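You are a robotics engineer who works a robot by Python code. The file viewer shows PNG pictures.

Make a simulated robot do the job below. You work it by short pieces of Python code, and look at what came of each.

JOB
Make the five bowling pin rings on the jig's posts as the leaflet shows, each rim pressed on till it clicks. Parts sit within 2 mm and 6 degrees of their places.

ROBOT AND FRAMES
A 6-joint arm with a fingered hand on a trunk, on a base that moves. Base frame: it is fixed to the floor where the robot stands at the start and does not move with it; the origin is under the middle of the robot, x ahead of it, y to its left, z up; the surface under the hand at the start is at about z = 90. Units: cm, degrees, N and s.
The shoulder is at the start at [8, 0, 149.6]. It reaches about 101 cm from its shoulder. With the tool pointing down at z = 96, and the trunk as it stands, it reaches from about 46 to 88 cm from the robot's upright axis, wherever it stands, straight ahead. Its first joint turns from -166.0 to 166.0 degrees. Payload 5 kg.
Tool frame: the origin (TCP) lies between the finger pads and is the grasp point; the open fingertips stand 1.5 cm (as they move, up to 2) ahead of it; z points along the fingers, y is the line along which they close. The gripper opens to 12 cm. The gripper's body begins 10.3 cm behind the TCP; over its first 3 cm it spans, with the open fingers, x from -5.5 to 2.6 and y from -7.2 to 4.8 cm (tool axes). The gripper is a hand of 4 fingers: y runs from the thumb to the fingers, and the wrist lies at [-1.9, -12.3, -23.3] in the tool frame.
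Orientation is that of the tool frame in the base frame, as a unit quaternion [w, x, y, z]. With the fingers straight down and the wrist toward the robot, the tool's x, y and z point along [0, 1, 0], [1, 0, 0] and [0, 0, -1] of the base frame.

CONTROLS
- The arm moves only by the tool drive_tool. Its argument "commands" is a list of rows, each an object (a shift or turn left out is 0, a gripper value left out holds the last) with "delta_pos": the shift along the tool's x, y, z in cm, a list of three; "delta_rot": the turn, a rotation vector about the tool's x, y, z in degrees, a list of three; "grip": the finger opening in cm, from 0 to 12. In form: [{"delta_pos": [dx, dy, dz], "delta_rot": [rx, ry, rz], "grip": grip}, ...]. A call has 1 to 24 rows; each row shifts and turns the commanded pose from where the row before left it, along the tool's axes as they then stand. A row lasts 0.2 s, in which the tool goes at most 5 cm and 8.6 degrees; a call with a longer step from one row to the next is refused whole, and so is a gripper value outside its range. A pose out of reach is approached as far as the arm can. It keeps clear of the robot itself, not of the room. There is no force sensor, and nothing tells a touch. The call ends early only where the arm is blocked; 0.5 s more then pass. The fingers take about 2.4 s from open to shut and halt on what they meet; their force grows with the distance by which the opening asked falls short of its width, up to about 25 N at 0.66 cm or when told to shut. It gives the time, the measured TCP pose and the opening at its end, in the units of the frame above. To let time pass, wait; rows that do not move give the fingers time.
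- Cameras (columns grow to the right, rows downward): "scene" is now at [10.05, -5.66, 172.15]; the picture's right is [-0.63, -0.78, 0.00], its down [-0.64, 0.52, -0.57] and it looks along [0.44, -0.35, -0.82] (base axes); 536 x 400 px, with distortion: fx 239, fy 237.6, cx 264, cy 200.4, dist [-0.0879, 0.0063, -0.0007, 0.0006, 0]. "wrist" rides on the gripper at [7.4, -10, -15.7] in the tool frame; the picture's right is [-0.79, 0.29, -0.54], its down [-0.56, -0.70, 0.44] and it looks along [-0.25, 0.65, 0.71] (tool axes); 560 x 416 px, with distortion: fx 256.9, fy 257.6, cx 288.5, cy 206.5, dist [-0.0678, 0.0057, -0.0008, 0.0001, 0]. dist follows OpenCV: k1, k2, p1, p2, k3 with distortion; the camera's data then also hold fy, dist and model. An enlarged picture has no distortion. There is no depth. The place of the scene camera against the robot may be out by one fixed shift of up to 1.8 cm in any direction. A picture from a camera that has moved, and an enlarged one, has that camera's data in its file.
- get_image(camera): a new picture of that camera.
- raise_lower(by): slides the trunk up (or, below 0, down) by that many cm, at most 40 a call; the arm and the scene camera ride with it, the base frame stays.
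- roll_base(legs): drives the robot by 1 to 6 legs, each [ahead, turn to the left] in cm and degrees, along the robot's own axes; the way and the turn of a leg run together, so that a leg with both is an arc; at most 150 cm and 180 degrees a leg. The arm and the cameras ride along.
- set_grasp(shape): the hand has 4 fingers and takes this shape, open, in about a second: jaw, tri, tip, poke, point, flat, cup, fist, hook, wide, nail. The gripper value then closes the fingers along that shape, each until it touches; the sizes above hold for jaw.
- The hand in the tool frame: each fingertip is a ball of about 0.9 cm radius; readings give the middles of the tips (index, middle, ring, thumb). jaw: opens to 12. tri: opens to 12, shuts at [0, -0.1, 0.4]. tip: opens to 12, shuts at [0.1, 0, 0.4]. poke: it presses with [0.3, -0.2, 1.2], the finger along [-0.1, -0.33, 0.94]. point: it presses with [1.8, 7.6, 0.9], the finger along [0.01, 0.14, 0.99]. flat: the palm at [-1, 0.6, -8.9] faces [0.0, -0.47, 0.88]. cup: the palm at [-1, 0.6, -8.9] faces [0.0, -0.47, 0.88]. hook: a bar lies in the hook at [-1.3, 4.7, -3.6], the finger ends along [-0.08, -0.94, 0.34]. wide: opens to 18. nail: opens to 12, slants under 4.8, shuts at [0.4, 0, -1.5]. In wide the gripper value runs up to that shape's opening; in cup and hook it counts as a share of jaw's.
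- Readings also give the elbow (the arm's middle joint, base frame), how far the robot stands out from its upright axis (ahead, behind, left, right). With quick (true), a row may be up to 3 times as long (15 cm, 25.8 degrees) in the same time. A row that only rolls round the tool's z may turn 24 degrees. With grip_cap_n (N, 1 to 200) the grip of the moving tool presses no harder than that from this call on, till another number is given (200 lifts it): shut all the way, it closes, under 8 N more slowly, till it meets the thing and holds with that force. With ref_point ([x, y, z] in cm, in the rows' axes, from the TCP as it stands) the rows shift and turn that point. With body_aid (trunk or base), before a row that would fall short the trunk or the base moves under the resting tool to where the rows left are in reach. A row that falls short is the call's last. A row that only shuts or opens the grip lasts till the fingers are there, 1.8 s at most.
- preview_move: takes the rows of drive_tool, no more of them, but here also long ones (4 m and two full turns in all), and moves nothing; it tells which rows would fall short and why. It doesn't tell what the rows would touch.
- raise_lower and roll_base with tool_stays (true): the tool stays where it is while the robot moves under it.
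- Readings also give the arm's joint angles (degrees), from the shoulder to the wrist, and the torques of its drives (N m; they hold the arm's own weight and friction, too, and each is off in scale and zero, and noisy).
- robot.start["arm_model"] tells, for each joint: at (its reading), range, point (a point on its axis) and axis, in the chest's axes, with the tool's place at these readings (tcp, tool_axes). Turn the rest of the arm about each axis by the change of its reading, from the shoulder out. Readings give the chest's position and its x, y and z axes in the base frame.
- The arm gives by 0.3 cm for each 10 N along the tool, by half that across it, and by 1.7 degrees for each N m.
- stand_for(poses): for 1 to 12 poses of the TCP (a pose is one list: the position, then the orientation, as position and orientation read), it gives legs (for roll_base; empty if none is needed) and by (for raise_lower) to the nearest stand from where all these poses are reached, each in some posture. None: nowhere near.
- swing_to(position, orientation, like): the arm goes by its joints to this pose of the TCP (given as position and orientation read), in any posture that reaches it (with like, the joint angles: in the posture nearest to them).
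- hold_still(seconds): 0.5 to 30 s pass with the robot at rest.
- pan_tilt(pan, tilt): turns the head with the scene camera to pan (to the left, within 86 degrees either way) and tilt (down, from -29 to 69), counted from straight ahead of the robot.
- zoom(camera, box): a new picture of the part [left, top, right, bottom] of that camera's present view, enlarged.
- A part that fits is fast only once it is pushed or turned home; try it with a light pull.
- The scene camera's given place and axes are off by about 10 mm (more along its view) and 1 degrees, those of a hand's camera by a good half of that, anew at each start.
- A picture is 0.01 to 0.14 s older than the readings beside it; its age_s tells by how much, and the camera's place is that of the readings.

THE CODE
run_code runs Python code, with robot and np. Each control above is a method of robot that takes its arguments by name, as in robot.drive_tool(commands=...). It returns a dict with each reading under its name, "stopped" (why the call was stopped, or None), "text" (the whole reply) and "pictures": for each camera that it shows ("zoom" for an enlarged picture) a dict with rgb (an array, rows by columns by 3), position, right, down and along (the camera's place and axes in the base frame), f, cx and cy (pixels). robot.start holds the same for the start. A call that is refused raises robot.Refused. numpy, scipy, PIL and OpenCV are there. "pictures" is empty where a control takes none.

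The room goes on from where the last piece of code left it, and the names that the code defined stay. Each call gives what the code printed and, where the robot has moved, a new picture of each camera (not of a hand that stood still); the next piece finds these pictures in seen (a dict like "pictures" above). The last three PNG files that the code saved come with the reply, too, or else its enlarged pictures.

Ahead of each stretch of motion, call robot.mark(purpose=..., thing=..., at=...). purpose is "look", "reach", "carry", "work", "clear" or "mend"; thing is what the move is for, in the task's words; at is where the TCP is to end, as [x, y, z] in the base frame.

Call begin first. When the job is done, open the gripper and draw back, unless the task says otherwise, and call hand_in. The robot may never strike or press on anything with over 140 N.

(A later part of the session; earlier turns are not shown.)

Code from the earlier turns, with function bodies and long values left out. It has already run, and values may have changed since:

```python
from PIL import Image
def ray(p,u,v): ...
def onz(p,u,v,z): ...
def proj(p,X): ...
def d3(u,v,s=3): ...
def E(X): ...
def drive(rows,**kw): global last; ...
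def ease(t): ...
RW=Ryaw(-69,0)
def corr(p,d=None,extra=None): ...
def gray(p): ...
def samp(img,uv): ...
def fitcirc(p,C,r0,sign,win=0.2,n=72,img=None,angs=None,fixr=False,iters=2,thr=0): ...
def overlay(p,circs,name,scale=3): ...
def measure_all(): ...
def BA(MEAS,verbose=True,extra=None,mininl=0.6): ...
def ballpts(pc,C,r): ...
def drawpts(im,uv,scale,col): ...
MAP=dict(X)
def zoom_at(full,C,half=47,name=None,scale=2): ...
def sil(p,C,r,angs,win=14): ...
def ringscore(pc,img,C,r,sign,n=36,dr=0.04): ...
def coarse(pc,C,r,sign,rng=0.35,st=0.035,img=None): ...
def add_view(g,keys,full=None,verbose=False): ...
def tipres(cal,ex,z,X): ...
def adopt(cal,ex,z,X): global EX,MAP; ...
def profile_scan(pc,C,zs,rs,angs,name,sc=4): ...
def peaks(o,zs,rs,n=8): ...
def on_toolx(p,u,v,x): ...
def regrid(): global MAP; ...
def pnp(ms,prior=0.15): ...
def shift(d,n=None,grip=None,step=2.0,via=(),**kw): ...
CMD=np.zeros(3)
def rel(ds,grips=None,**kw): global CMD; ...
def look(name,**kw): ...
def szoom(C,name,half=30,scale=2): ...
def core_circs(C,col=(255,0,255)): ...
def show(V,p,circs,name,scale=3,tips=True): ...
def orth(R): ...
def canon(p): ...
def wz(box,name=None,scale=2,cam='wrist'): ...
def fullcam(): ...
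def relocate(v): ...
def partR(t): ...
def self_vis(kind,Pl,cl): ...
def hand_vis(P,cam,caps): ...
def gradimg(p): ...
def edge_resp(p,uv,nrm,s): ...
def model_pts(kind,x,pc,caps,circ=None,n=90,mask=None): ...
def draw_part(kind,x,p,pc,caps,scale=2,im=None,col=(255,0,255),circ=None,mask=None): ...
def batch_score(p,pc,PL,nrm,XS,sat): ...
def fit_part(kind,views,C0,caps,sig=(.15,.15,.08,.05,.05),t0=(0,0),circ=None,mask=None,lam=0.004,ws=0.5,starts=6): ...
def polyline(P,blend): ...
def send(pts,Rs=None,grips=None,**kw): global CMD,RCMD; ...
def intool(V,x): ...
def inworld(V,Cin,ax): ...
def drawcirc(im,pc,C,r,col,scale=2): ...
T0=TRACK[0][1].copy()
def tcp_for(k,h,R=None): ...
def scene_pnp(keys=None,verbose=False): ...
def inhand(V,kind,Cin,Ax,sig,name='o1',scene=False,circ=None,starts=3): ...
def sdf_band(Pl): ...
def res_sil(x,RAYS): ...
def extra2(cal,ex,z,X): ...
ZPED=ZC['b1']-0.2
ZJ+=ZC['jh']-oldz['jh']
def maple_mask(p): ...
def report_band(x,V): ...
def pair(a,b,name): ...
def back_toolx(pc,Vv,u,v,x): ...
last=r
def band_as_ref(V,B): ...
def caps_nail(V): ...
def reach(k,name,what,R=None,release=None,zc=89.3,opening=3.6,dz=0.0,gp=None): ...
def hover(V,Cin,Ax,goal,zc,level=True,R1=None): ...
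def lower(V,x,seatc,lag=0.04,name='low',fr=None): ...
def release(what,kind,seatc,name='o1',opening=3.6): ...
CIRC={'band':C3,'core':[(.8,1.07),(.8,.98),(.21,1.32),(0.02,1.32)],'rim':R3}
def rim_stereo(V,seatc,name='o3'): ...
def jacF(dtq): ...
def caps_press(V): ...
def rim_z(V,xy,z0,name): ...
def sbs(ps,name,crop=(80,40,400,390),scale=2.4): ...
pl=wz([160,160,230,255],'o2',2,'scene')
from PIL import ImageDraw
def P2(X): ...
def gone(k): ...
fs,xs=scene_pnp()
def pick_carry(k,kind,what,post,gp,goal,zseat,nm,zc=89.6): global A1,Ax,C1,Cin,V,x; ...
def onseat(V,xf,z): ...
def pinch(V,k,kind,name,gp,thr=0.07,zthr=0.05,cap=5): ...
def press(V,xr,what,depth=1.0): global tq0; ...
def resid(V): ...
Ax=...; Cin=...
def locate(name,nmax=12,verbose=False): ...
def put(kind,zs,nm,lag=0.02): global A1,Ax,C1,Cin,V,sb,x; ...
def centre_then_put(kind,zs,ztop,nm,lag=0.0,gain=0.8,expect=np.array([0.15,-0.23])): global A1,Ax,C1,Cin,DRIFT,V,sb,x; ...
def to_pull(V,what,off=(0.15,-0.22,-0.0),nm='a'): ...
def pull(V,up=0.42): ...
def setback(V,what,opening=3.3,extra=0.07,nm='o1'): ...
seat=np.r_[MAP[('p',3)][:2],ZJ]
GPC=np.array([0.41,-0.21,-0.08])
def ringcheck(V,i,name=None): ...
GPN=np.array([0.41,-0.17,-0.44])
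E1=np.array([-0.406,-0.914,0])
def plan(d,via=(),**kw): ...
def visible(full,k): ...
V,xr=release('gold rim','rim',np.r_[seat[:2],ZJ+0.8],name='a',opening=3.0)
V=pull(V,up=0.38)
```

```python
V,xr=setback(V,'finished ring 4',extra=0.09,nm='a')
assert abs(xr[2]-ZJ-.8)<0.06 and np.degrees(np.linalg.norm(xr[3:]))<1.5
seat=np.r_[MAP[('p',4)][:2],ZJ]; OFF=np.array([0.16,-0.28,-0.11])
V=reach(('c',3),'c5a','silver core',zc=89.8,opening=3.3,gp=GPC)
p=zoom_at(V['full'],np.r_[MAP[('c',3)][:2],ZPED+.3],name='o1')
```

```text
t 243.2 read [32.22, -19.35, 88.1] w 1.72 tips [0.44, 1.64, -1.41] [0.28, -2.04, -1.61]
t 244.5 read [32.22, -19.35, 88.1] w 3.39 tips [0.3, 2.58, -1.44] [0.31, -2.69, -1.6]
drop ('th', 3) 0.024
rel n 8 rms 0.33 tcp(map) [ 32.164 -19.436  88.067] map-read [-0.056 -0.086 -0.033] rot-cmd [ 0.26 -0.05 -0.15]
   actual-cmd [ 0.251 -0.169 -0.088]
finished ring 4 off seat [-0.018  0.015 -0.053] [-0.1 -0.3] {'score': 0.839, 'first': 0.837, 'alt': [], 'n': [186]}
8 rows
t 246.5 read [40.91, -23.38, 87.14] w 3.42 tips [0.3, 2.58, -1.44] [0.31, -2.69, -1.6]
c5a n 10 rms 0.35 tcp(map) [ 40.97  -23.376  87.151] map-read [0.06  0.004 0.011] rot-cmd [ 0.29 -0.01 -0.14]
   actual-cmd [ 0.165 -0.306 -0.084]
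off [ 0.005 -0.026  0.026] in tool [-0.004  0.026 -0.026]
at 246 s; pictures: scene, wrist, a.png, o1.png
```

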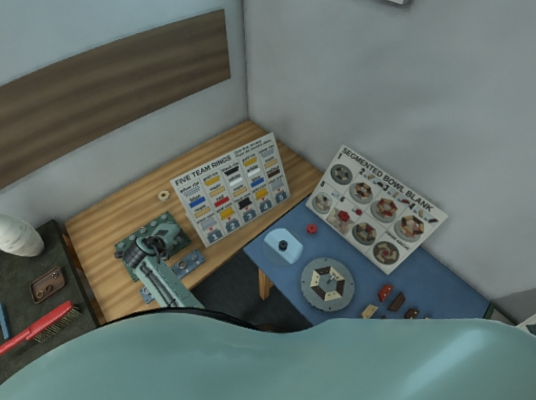

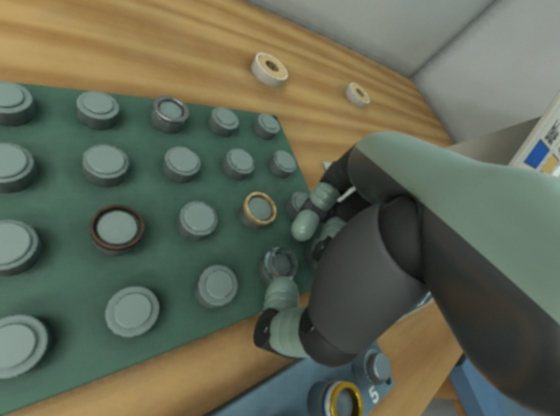

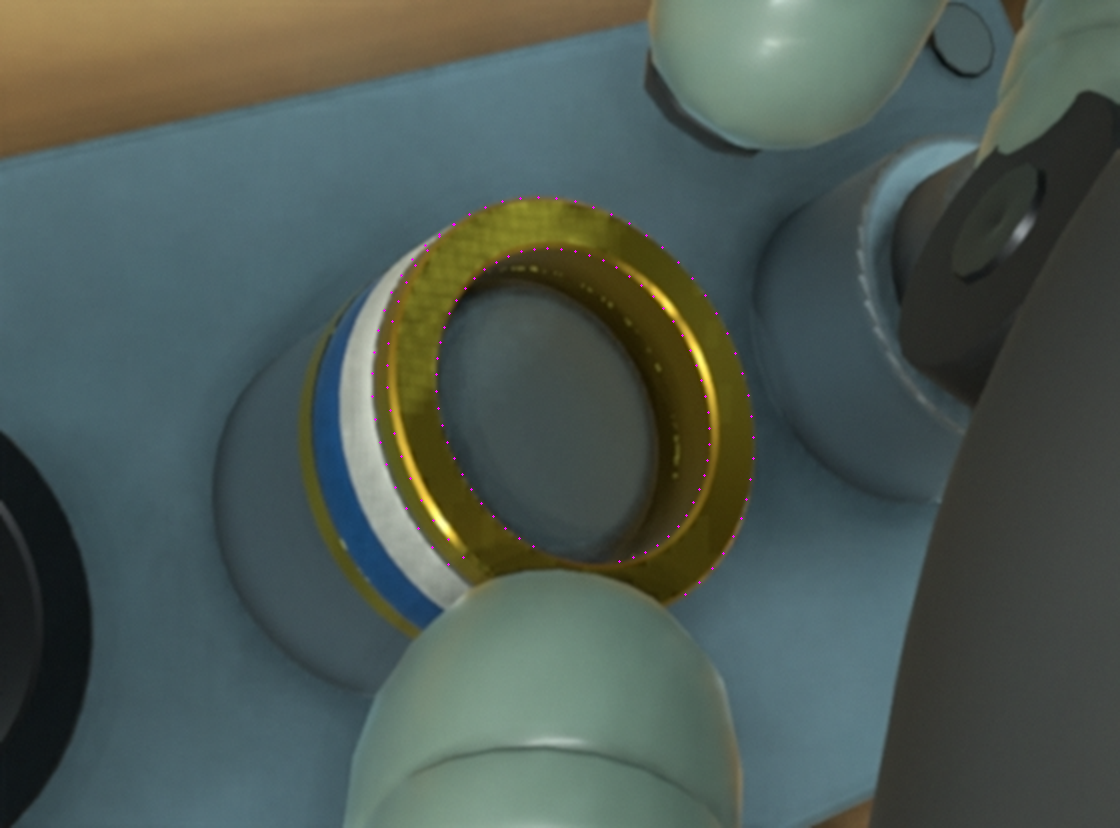

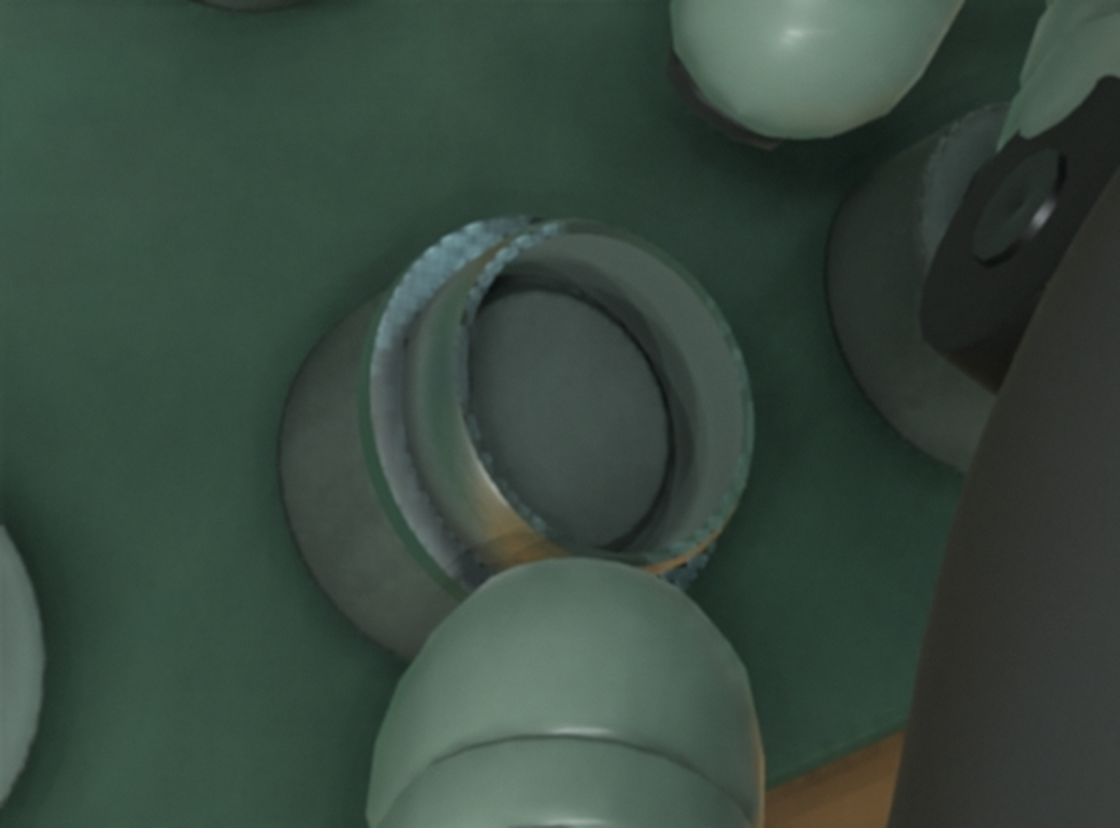

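```python
OFFJ=np.array([0.2,-0.24,-0.11])
goal=seat+[0,0,0.7+0.35]
pick_carry(('c',3),'core','silver core',5,GPC,goal,ZJ,'c5',zc=89.4)
ph=szoom(V['tcp']+[0,0,7],'b',half=60)
```

```text
lies on peg at [ 0.001 -0.005  0.   ] 0.681
no correction [ 0.003 -0.022  0.028]
t 248.4 read [40.9, -23.36, 87.17] w 1.27 tips [0.44, 1.39, -1.42] [0.26, -2.0, -1.61]
c5b n 10 rms 0.33 tcp(map) [ 40.964 -23.367  87.179] map-read [ 0.064 -0.007  0.009] rot-cmd [ 0.25 -0.04 -0.14]
   actual-cmd [ 0.16  -0.298 -0.056]
nominal in tool [ 0.415 -0.222 -0.024]
core at [ 41.278 -22.936  87.201] tilt [-0.   0.8] in tool [ 0.447 -0.291 -0.02 ] {'score': 0.716, 'first': 0.715, 'alt': [], 'n': [184]}
free fit: moved on peg [ 0.006  0.071 -0.004]
level fit [0.015 0.074 0.   ] in tool [ 0.457 -0.292 -0.024] {'score': 0.714, 'first': 0.714, 'alt': [], 'n': [184]}
9 rows [-10.761  -0.666   1.5  ]
t 250.6 read [30.21, -23.79, 88.52] w 1.26 tips [0.44, 1.39, -1.42] [0.26, -2.0, -1.61]
c5c n 9 rms 0.75 tcp(map) [ 30.198 -23.849  88.456] map-read [-0.012 -0.059 -0.064] rot-cmd [ 0.24 -0.09 -0.13]
   actual-cmd [ 0.155 -0.114 -0.279]
core at [ 30.508 -23.402  88.484] tilt [0.2 0.6] in tool [ 0.449 -0.308 -0.025] {'score': 0.719, 'first': 0.717, 'alt': [], 'n': [186]}
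off goal [-0.058  0.139 -0.168]
at 251 s; pictures: scene, wrist, a.png, o1.png, b.png
```

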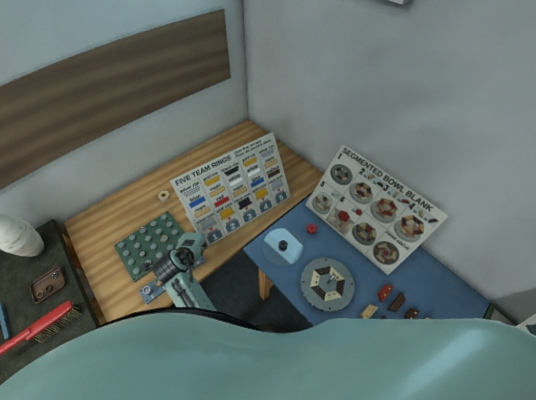

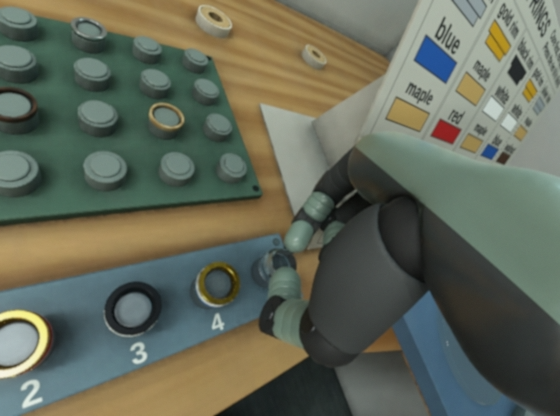

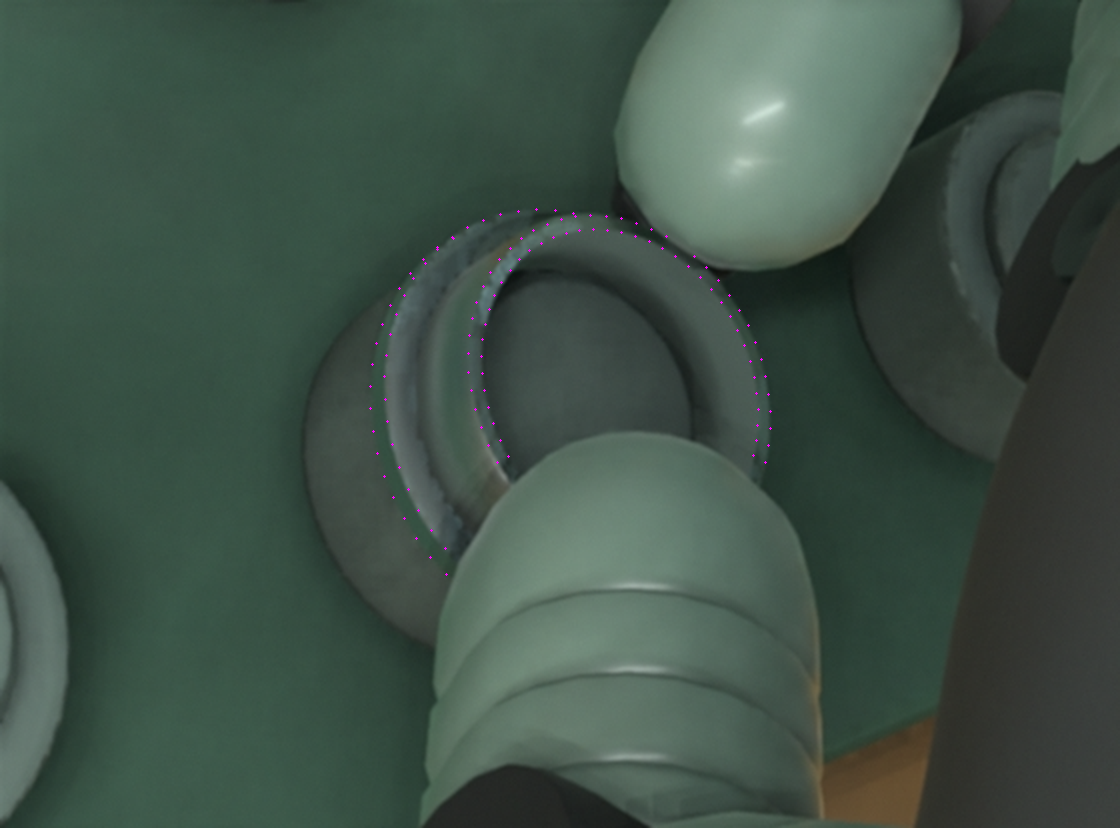

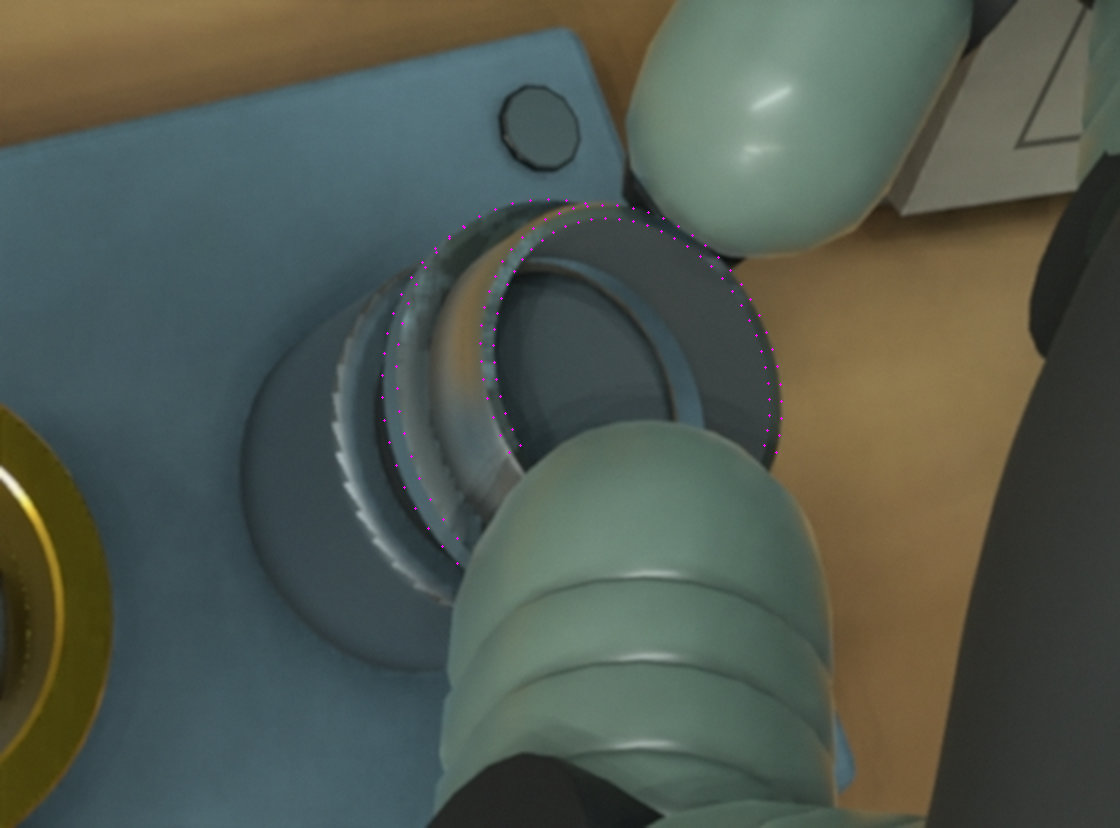

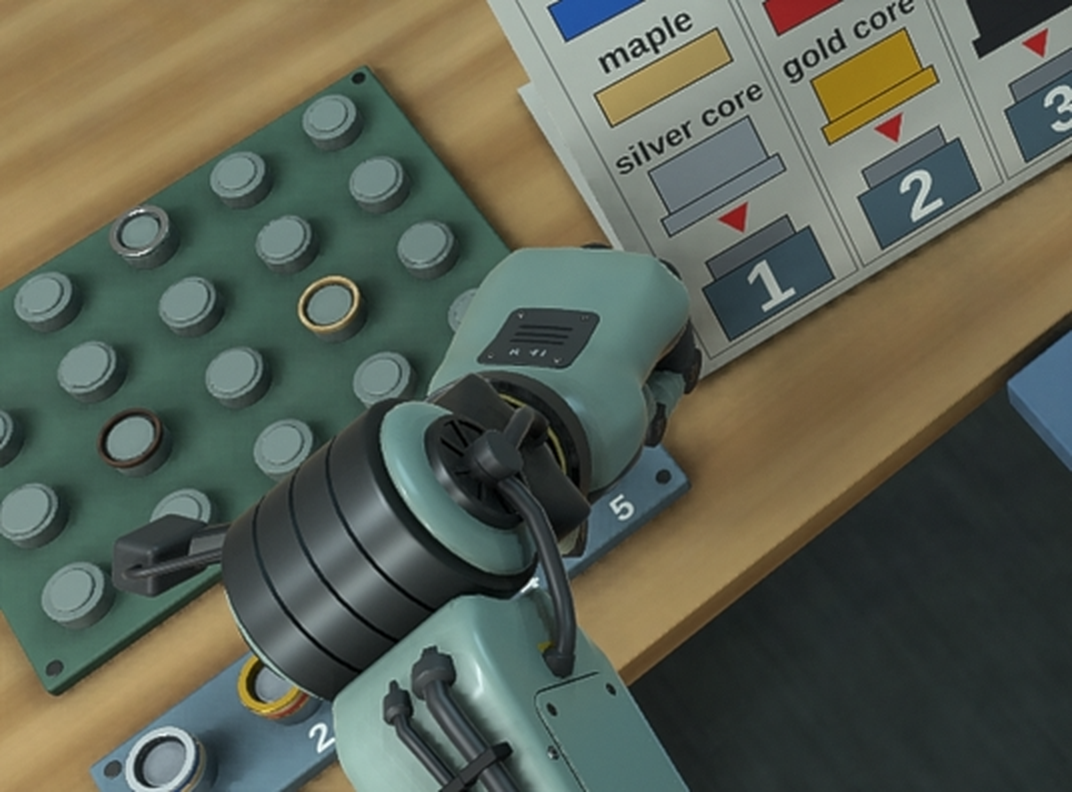

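```python
pk=wz([280,110,420,215],'a')
fs,xs2=scene_pnp()
ps=zoom_at(fs,V['tcp']+E1*5+np.array([0.914,-0.406,0])*4+[0,0,6],half=22,name='b')
# leaflet corner now, against before
a0=corr(pl,extra=xs); X0=onz(a0,*d3(331,172,2),111.5)
pz=zoom_at(fs,X0,half=44); u=proj(corr(pz,extra=xs2),X0)[0]
im=Image.fromarray(np.asarray(pz['rgb']).astype(np.uint8)).resize((pz['rgb'].shape[1]*2,pz['rgb'].shape[0]*2),Image.LANCZOS); dr=ImageDraw.Draw(im); dr.ellipse([u[0]*2-3,u[1]*2-3,u[0]*2+4,u[1]*2+4],outline='red'); im.save('c.png')
print(last['joint torques'],last['joint angles'])
```

```text
scene n 5 rms 1.04
[1.07, 11.09, -1.25, 8.97, -0.77, 1.19, 0.26] [0.5, -8.0, 0.0, 109.8, -24.4, -74.2, 42.8]
at 251 s; pictures: a.png, b.png, c.png
```

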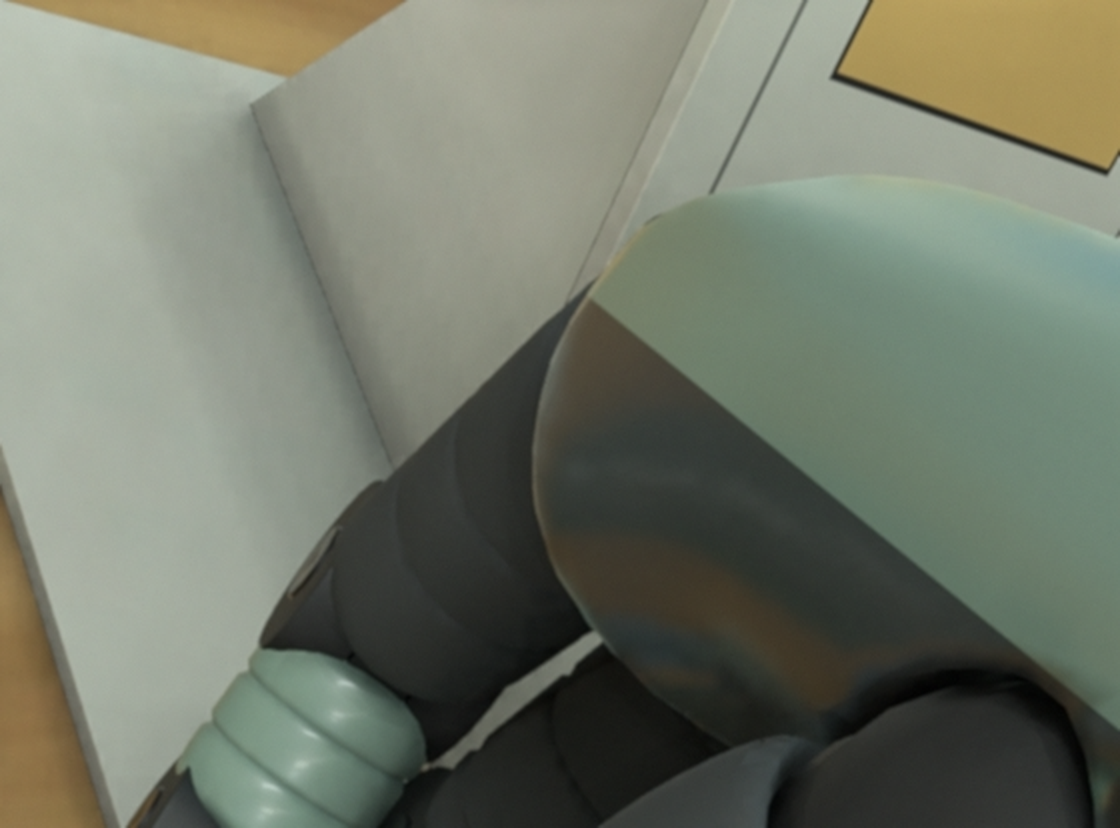

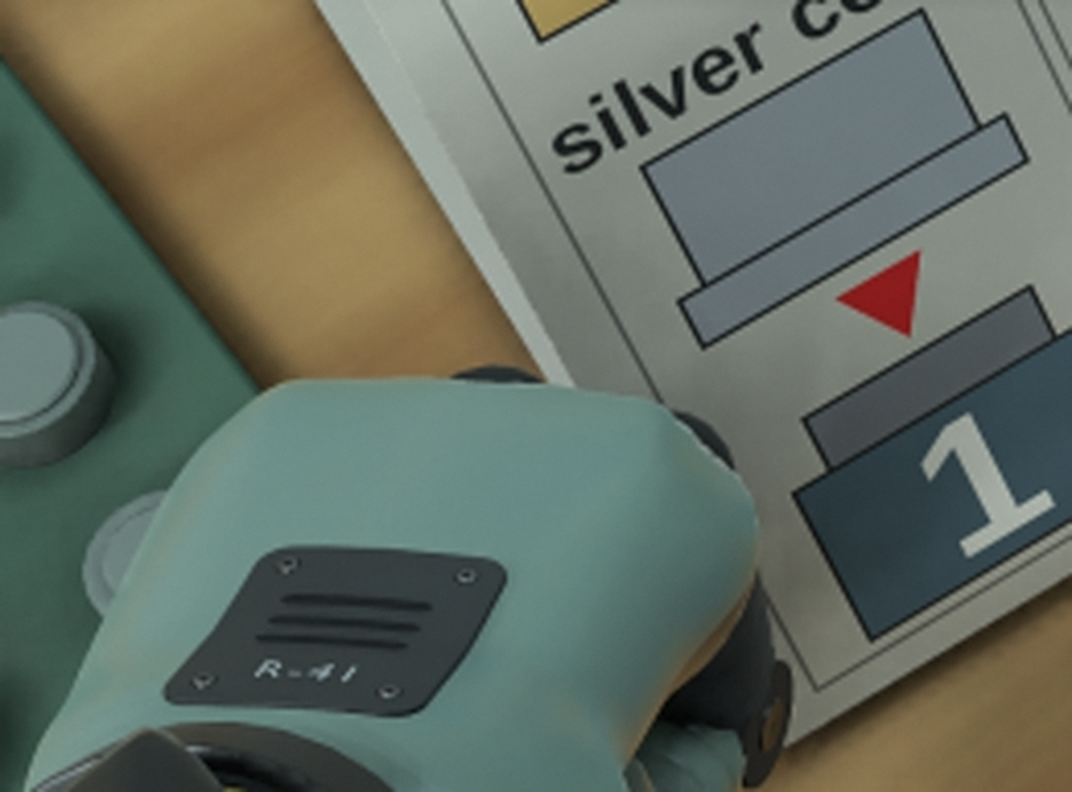

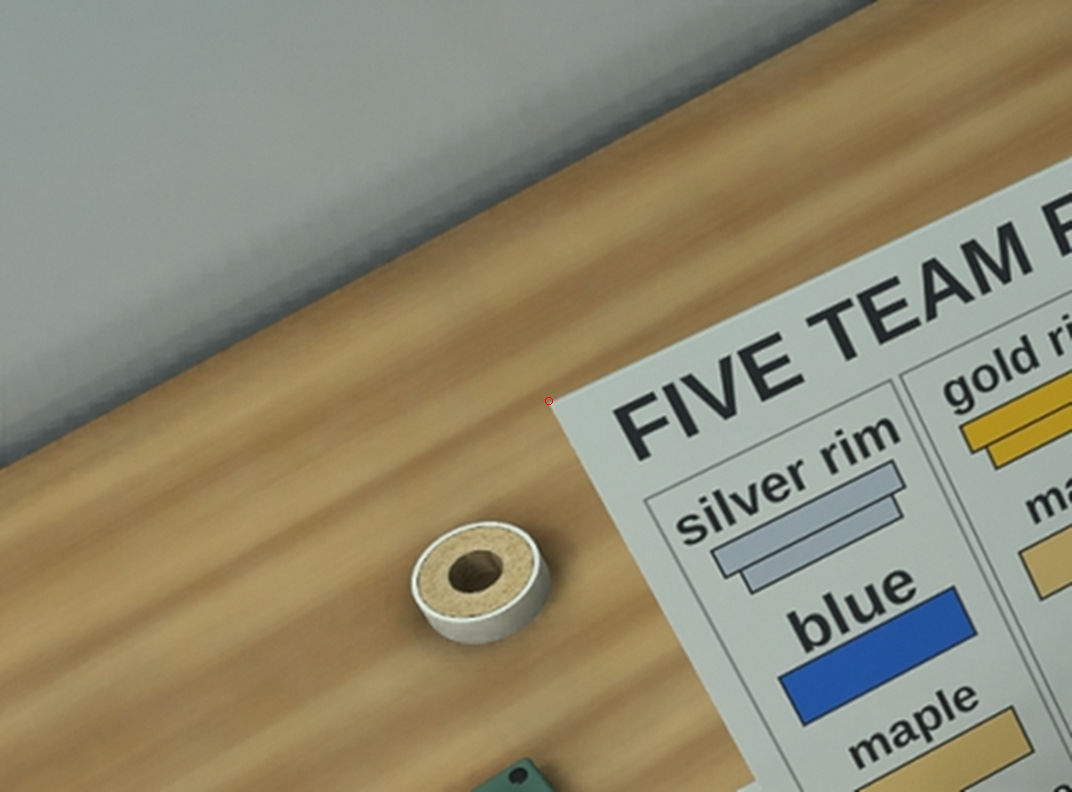

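```python
pkc=corr(pk,extra=V['x']); o=V['R'].T@(np.array(pkc['position'])-V['tcp']); dd=V['R'].T@ray(pkc,*d3(318,562,2))
A=np.array([15.0,38.51,85.15]); B=np.array([16.52,53.52,111.49])
def edge_gap(Xe):
    t=np.clip((Xe-A)@(B-A)/((B-A)@(B-A)),0,1); return np.linalg.norm(Xe-A-t*(B-A)),Xe-A-t*(B-A)
for xx in (1.3,1.6,1.9):
    P=o+dd*(xx-o[0])/dd[0]; C=P-[1.0,0,0]
    for dz in (0,-1.1):
        Xe=E(V['tcp']+V['R']@C+[0,0,dz]); print(xx,P,dz,Xe,edge_gap(Xe))
```

```text
1.3 [ 1.3    5.584 -3.955] 0 [13.305 41.435 92.393] (np.float64(2.328095732718226), array([-2.078, -0.857,  0.608]))
1.3 [ 1.3    5.584 -3.955] -1.1 [13.305 41.435 91.293] (np.float64(2.093140359560111), array([-2.03 , -0.385,  0.336]))
1.6 [ 1.6    4.788 -4.582] 0 [12.532 41.087 93.024] (np.float64(3.3162347918540513), array([-2.867, -1.371,  0.947]))
1.6 [ 1.6    4.788 -4.582] -1.1 [12.532 41.087 91.924] (np.float64(3.0354084560214933), array([-2.82 , -0.899,  0.675]))
1.9 [ 1.9    3.993 -5.21 ] 0 [11.759 40.739 93.655] (np.float64(4.310508063692414), array([-3.657, -1.885,  1.285]))
1.9 [ 1.9    3.993 -5.21 ] -1.1 [11.759 40.739 92.555] (np.float64(4.006476699471208), array([-3.609, -1.413,  1.014]))
at 251 s; pictures: none, as the robot has not moved
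```

```python
EXTRA={('jh',1)}
V=look('c5c'); resid(V); ringcheck(V,3)
x,C1,A1=inhand(V,'core',Cin,Ax,(.08,.08,.02,.04,.04),None,circ=CIRC['core']); print('off goal',x[:3]-goal)
assert np.linalg.norm(x[:2]-goal[:2])<0.22
centre_then_put('core',ZJ,ZJ+.7,'c5',expect=np.array([0.2,-0.18]),lag=-0.04)
```

```text
c5c n 9 rms 0.74 tcp(map) [ 30.198 -23.85   88.457] map-read [-0.012 -0.06  -0.063] rot-cmd [ 0.24 -0.09 -0.13]
   actual-cmd [ 0.155 -0.114 -0.278]
('jh', 1) [-0.012  0.   ] 0.357 1.0 [276. 242.]
('th', 3) [ 0.005 -0.014] 0.356 1.0 [256. 188.]
('e', ('c', 2)) [-0.004  0.001] 1.248 1.0 [106. 167.]
('e', ('c', 3)) [0.003 0.005] 1.249 1.0 [178. 166.]
('e', ('c', 4)) [0.009 0.007] 1.249 1.0 [234. 165.]
('e', ('b1', 2)) [ 0.001 -0.001] 1.248 1.0 [ 99. 114.]
('b1', 3) [-0.004 -0.008] 0.96 1.0 [167. 117.]
('e', ('b1', 4)) [0.    0.004] 1.25 1.0 [220. 124.]
('e', ('b2', 2)) [0.001 0.002] 1.249 0.99 [94. 69.]
ring 4 at [-0.006  0.045 -0.001] 0.845
core at [ 30.509 -23.405  88.484] tilt [0.1 0.3] in tool [ 0.449 -0.305 -0.025] {'score': 0.723, 'first': 0.723, 'alt': [], 'n': [186]}
off goal [-0.057  0.136 -0.168]
lat [ 0.035 -0.103  0.   ] dz 0.05
t 251.2 read [30.29, -23.95, 88.57] w 1.26 tips [0.44, 1.39, -1.42] [0.26, -2.0, -1.61]
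drop ('th', 3) 0.021
c5d n 9 rms 0.62 tcp(map) [ 30.29  -23.987  88.532] map-read [ 0.    -0.037 -0.038] rot-cmd [ 0.24 -0.1  -0.13]
   actual-cmd [ 0.213 -0.148 -0.153]
core at [ 30.599 -23.538  88.558] tilt [0.4 0.9] in tool [ 0.448 -0.31  -0.024] {'score': 0.706, 'first': 0.706, 'alt': [], 'n': [186]}
off goal [0.032 0.003] over mouth 0.2565607429663146
lateral [-0.026  0.013  0.   ] down 1.0097246445582093
t 252.6 read [30.27, -23.92, 87.57] w 1.24 tips [0.44, 1.39, -1.42] [0.26, -2.0, -1.61]
c5e n 11 rms 0.68 tcp(map) [ 30.267 -24.034  87.545] map-read [-0.003 -0.114 -0.025] rot-cmd [ 0.24 -0.07 -0.14]
   actual-cmd [ 0.215 -0.208 -0.13 ]
core at [ 30.579 -23.572  87.577] tilt [0.6 0.2] in tool [ 0.455 -0.321 -0.03 ] {'score': 0.709, 'first': 0.712, 'alt': [], 'n': [186]}
off seat [ 0.012 -0.031 -0.024] slid in hand [ 0.007 -0.011 -0.006]
at 253 s; pictures: scene, wrist, a.png, o1.png
```

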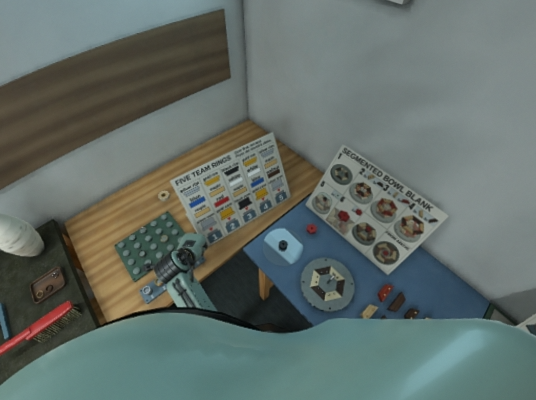

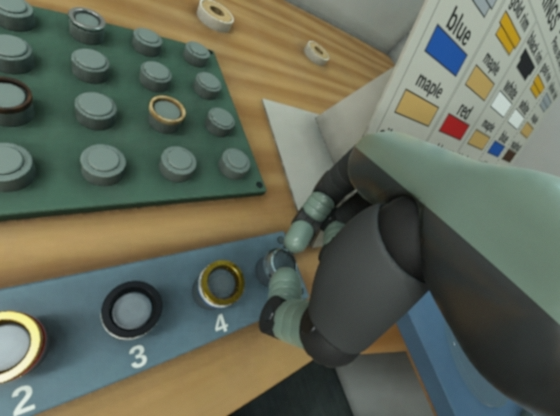

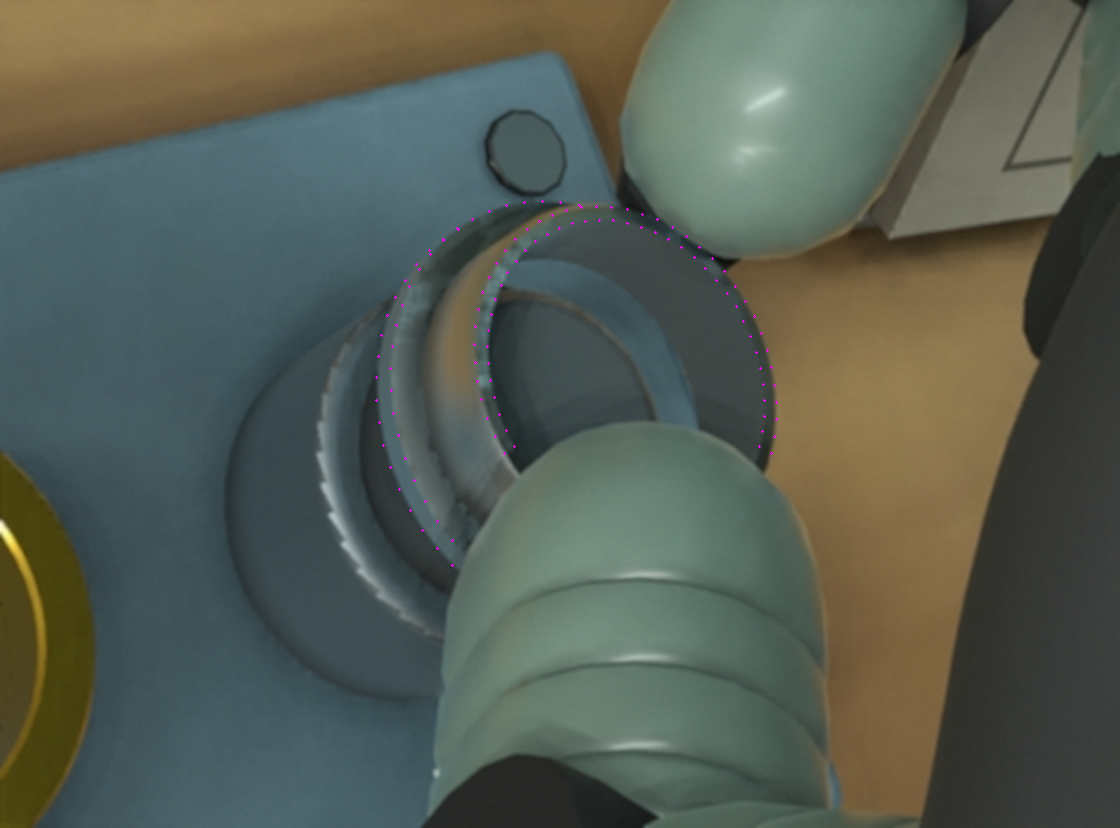

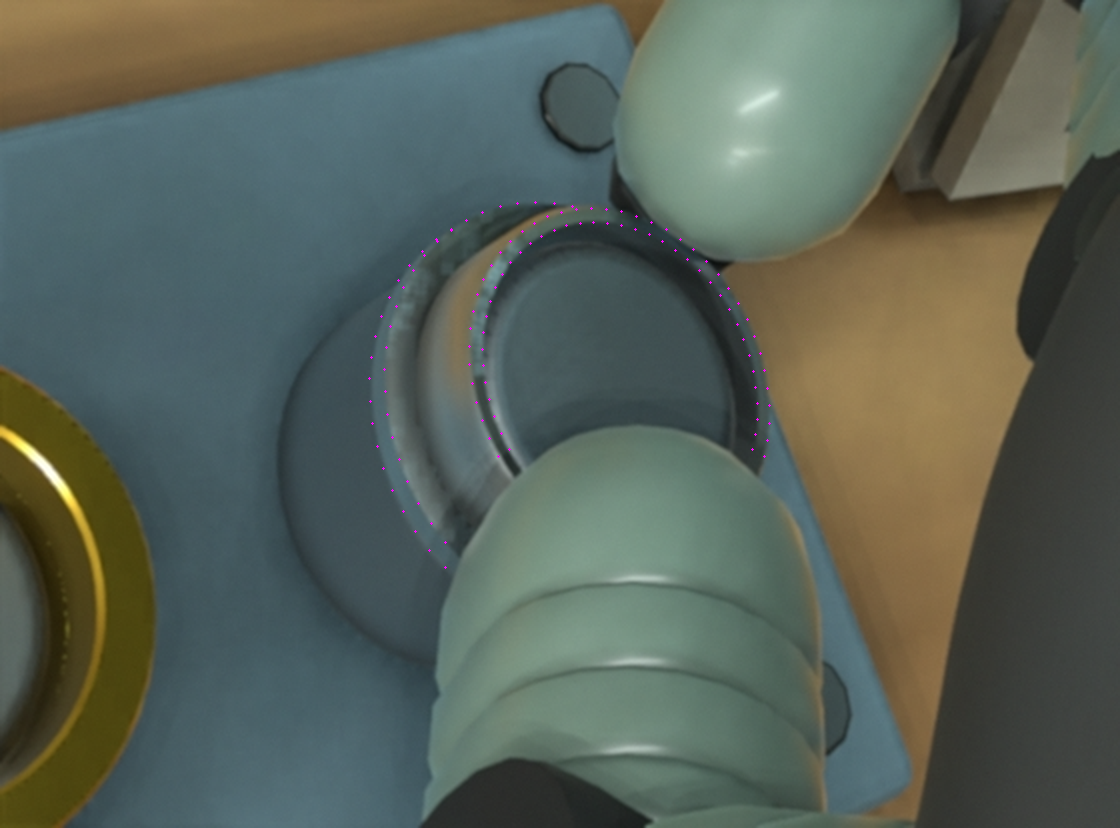

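```python
V,xcore=release('silver core','core',seat,name='a',opening=3.0)
assert abs(xcore[2]-ZJ)<0.09 and np.linalg.norm(xcore[3:])<0.05
cc=onseat(V,xcore,ZJ); print(cc-seat)
def reach(k,name,what,R=None,zc=89.3,opening=3.4,gp=None,late=0):
    R=RW if R is None else R; gp=GPN if gp is None else gp
    tgt=np.r_[MAP[k][:2],ZPED]-R@gp; d=tgt-T0-OFF-CMD; up=max(zc-0.55-(CMD+T0+OFF)[2],0.0)
    robot.mark(purpose='reach',thing=what,at=[float(v) for v in tgt])
    pts,Rs=plan(d,via=[[0,0,up],[d[0],d[1],up]],R1=R,vend=0.35,vmax=3.0,rot=(0.1,0.85))
    print(len(pts),'rows'); send(pts,Rs,[None]*late+[opening]*(len(pts)-late))
    V=look(name); V['tgt']=tgt; print('off',V['tcp']-tgt,'in tool',R.T@(V['tcp']-tgt)); return V
EXTRA=set(); OFF=np.array([0.2,-0.22,-0.11])
V=reach(('b1',1),'n5a','walnut band',zc=89.7,opening=3.4,gp=GPN,late=3)
p=zoom_at(V['full'],np.r_[MAP[('b1',1)][:2],ZPED+.2],name='o1')
```

```text
t 254.0 read [30.27, -23.92, 87.54] w 2.93 tips [0.36, 2.43, -1.42] [0.31, -2.49, -1.62]
drop ('th', 3) 0.021
rel n 10 rms 0.41 tcp(map) [ 30.264 -24.03   87.513] map-read [-0.006 -0.11  -0.027] rot-cmd [ 0.25 -0.1  -0.13]
   actual-cmd [ 0.212 -0.204 -0.162]
silver core off seat [-0.001 -0.014 -0.02 ] [0.  0.2] {'score': 0.756, 'first': 0.755, 'alt': [], 'n': [212]}
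[ 0.002 -0.001  0.   ]
12 rows
t 256.7 read [49.17, -16.39, 86.68] w 3.4 tips [0.37, 2.54, -1.52] [0.31, -2.69, -1.56]
n5a n 7 rms 0.30 tcp(map) [ 49.137 -16.499  86.733] map-read [-0.033 -0.109  0.053] rot-cmd [ 0.28  0.01 -0.12]
   actual-cmd [ 0.306 -0.335 -0.141]
off [ 0.106 -0.115 -0.031] in tool [0.057 0.145 0.031]
at 257 s; pictures: scene, wrist, a.png, o1.png
```

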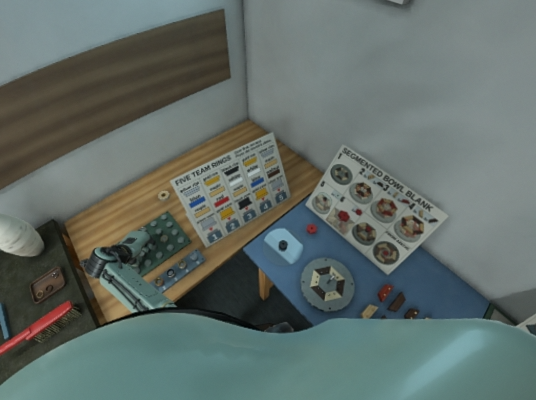

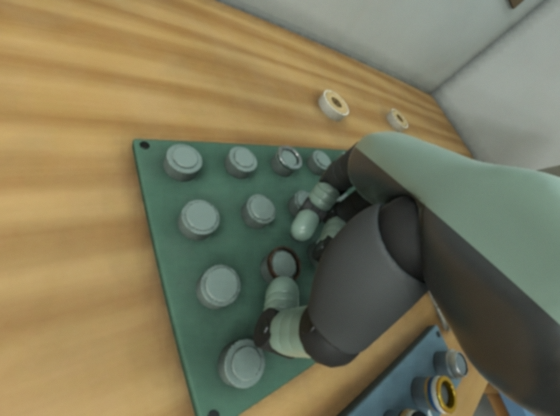

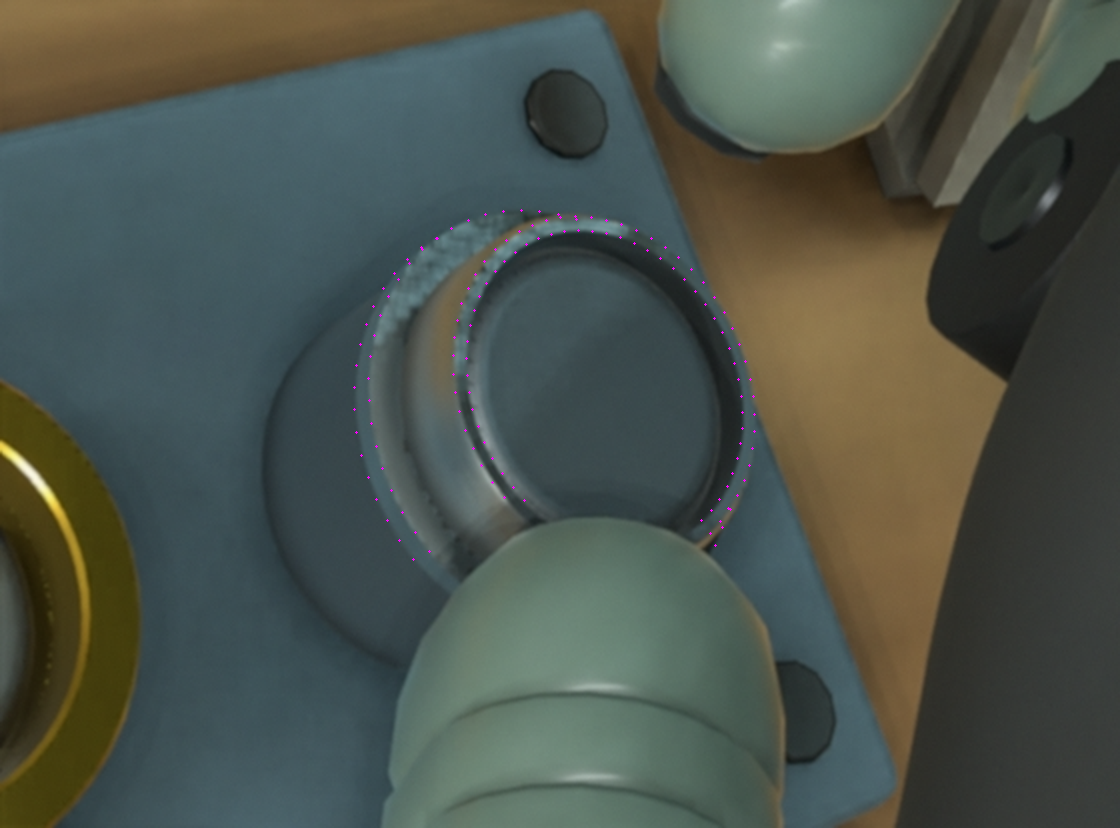

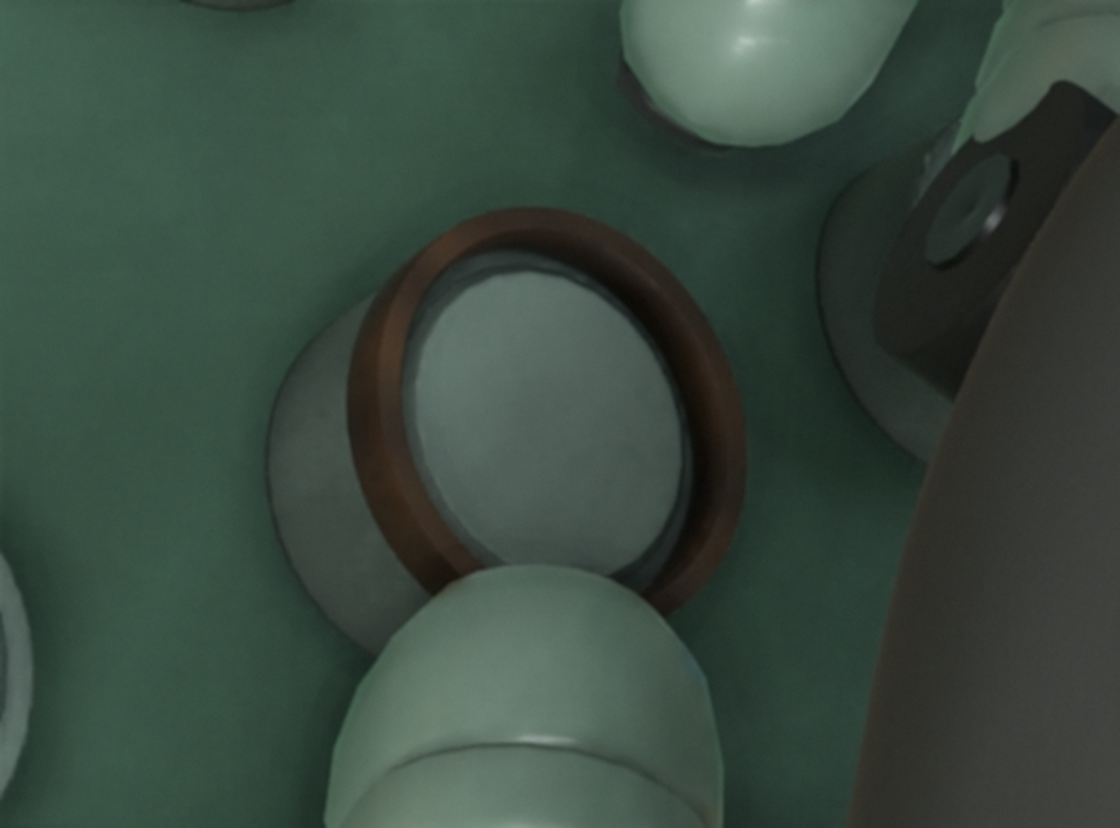

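```python
def pinch(V,k,kind,name,gp,thr=0.07,zthr=0.055,cap=5):
    Cc=np.r_[MAP[k][:2],ZPED]
    pw=zoom_at(V['full'],Cc); x0,info=fit_part(kind,[(pw,corr(pw,extra=V['x']))],Cc,caps_nail(V),sig=(.07,.07,.004,.004,.004),starts=2,circ=CIRC[kind])
    print('lies on peg at',x0[:3]-Cc,info['score']); Cp=np.r_[x0[:2],ZPED] if np.linalg.norm(x0[:2]-Cc[:2])<0.18 else Cc
    tgt=Cp-V['R']@gp; d=tgt-V['tcp']; dt=V['R'].T@d; cur=V['tcp']-CMD-T0
    if abs(dt[0])<thr*1.3 and abs(dt[1])<thr*1.6 and abs(d[2]-0.025)<zthr: print('no correction',dt); send([CMD,CMD],grips=[0,None],grip_cap_n=cap)
    else:
        d=d-0.5*(np.array([0.2,-0.22,-0.07])-cur); print('correct',d); send([CMD+d]*4,grips=[None,None,0,None],grip_cap_n=cap)
    V=look(name); Cin,Ax=intool(V,np.r_[Cp,0,0]); print('nominal in tool',Cin)
    x,C1,A1=inhand(V,kind,Cin,Ax,(.1,.1,.05,.04,.04),'o1',circ=CIRC[kind]); print('free fit: moved on peg',x[:3]-Cc)
    V['free']=x
    xg,info=fit_part(kind,V['vv'],np.r_[x[:2],ZPED],caps_nail(V),sig=(.06,.06,.004,.004,.004),starts=2,circ=CIRC[kind]); Cin,Ax=intool(V,xg); print('level fit',xg[:3]-Cc,'in tool',Cin,info)
    return V,Cin,Ax
OFFJ=np.array([0.2,-0.19,-0.17]); EXTRA={('jh',1)}
goal=np.r_[cc[:2]*0.6+seat[:2]*0.4,ZJ+0.8+0.36]
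pick_carry(('b1',1),'band','walnut band',5,GPN,goal,ZJ+.2,'n5')
```

```text
lies on peg at [-0.007  0.003 -0.   ] 0.692
correct [-0.06   0.063 -0.006]
t 258.9 read [49.1, -16.4, 86.76] w 1.78 tips [0.51, 1.77, -1.43] [0.37, -2.07, -1.6]
n5b n 7 rms 0.32 tcp(map) [ 49.101 -16.406  86.756] map-read [ 0.001 -0.006 -0.004] rot-cmd [ 0.29 -0.07 -0.11]
   actual-cmd [ 0.329 -0.306 -0.113]
nominal in tool [ 0.349 -0.223 -0.447]
band at [ 49.457 -16.042  87.197] tilt [0.2 0.6] in tool [ 0.464 -0.215 -0.438] {'score': 0.684, 'first': 0.683, 'alt': [], 'n': [153]}
free fit: moved on peg [ 0.103  0.036 -0.008]
level fit [ 0.109  0.042 -0.   ] in tool [ 0.472 -0.218 -0.446] {'score': 0.686, 'first': 0.686, 'alt': [], 'n': [152]}
12 rows [-18.766  -7.621   1.614]
t 261.7 read [30.11, -23.89, 88.42] w 1.82 tips [0.51, 1.77, -1.43] [0.37, -2.07, -1.6]
n5c n 9 rms 0.75 tcp(map) [ 30.202 -23.901  88.414] map-read [ 0.092 -0.011 -0.006] rot-cmd [ 0.31  0.   -0.11]
   actual-cmd [ 0.197 -0.18  -0.069]
band at [ 30.561 -23.538  88.859] tilt [-1.1  1.9] in tool [ 0.466 -0.214 -0.444] {'score': 0.693, 'first': 0.696, 'alt': [], 'n': [152]}
off goal [-0.007  0.003  0.098]
at 262 s; pictures: scene, wrist, a.png, o1.png
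```

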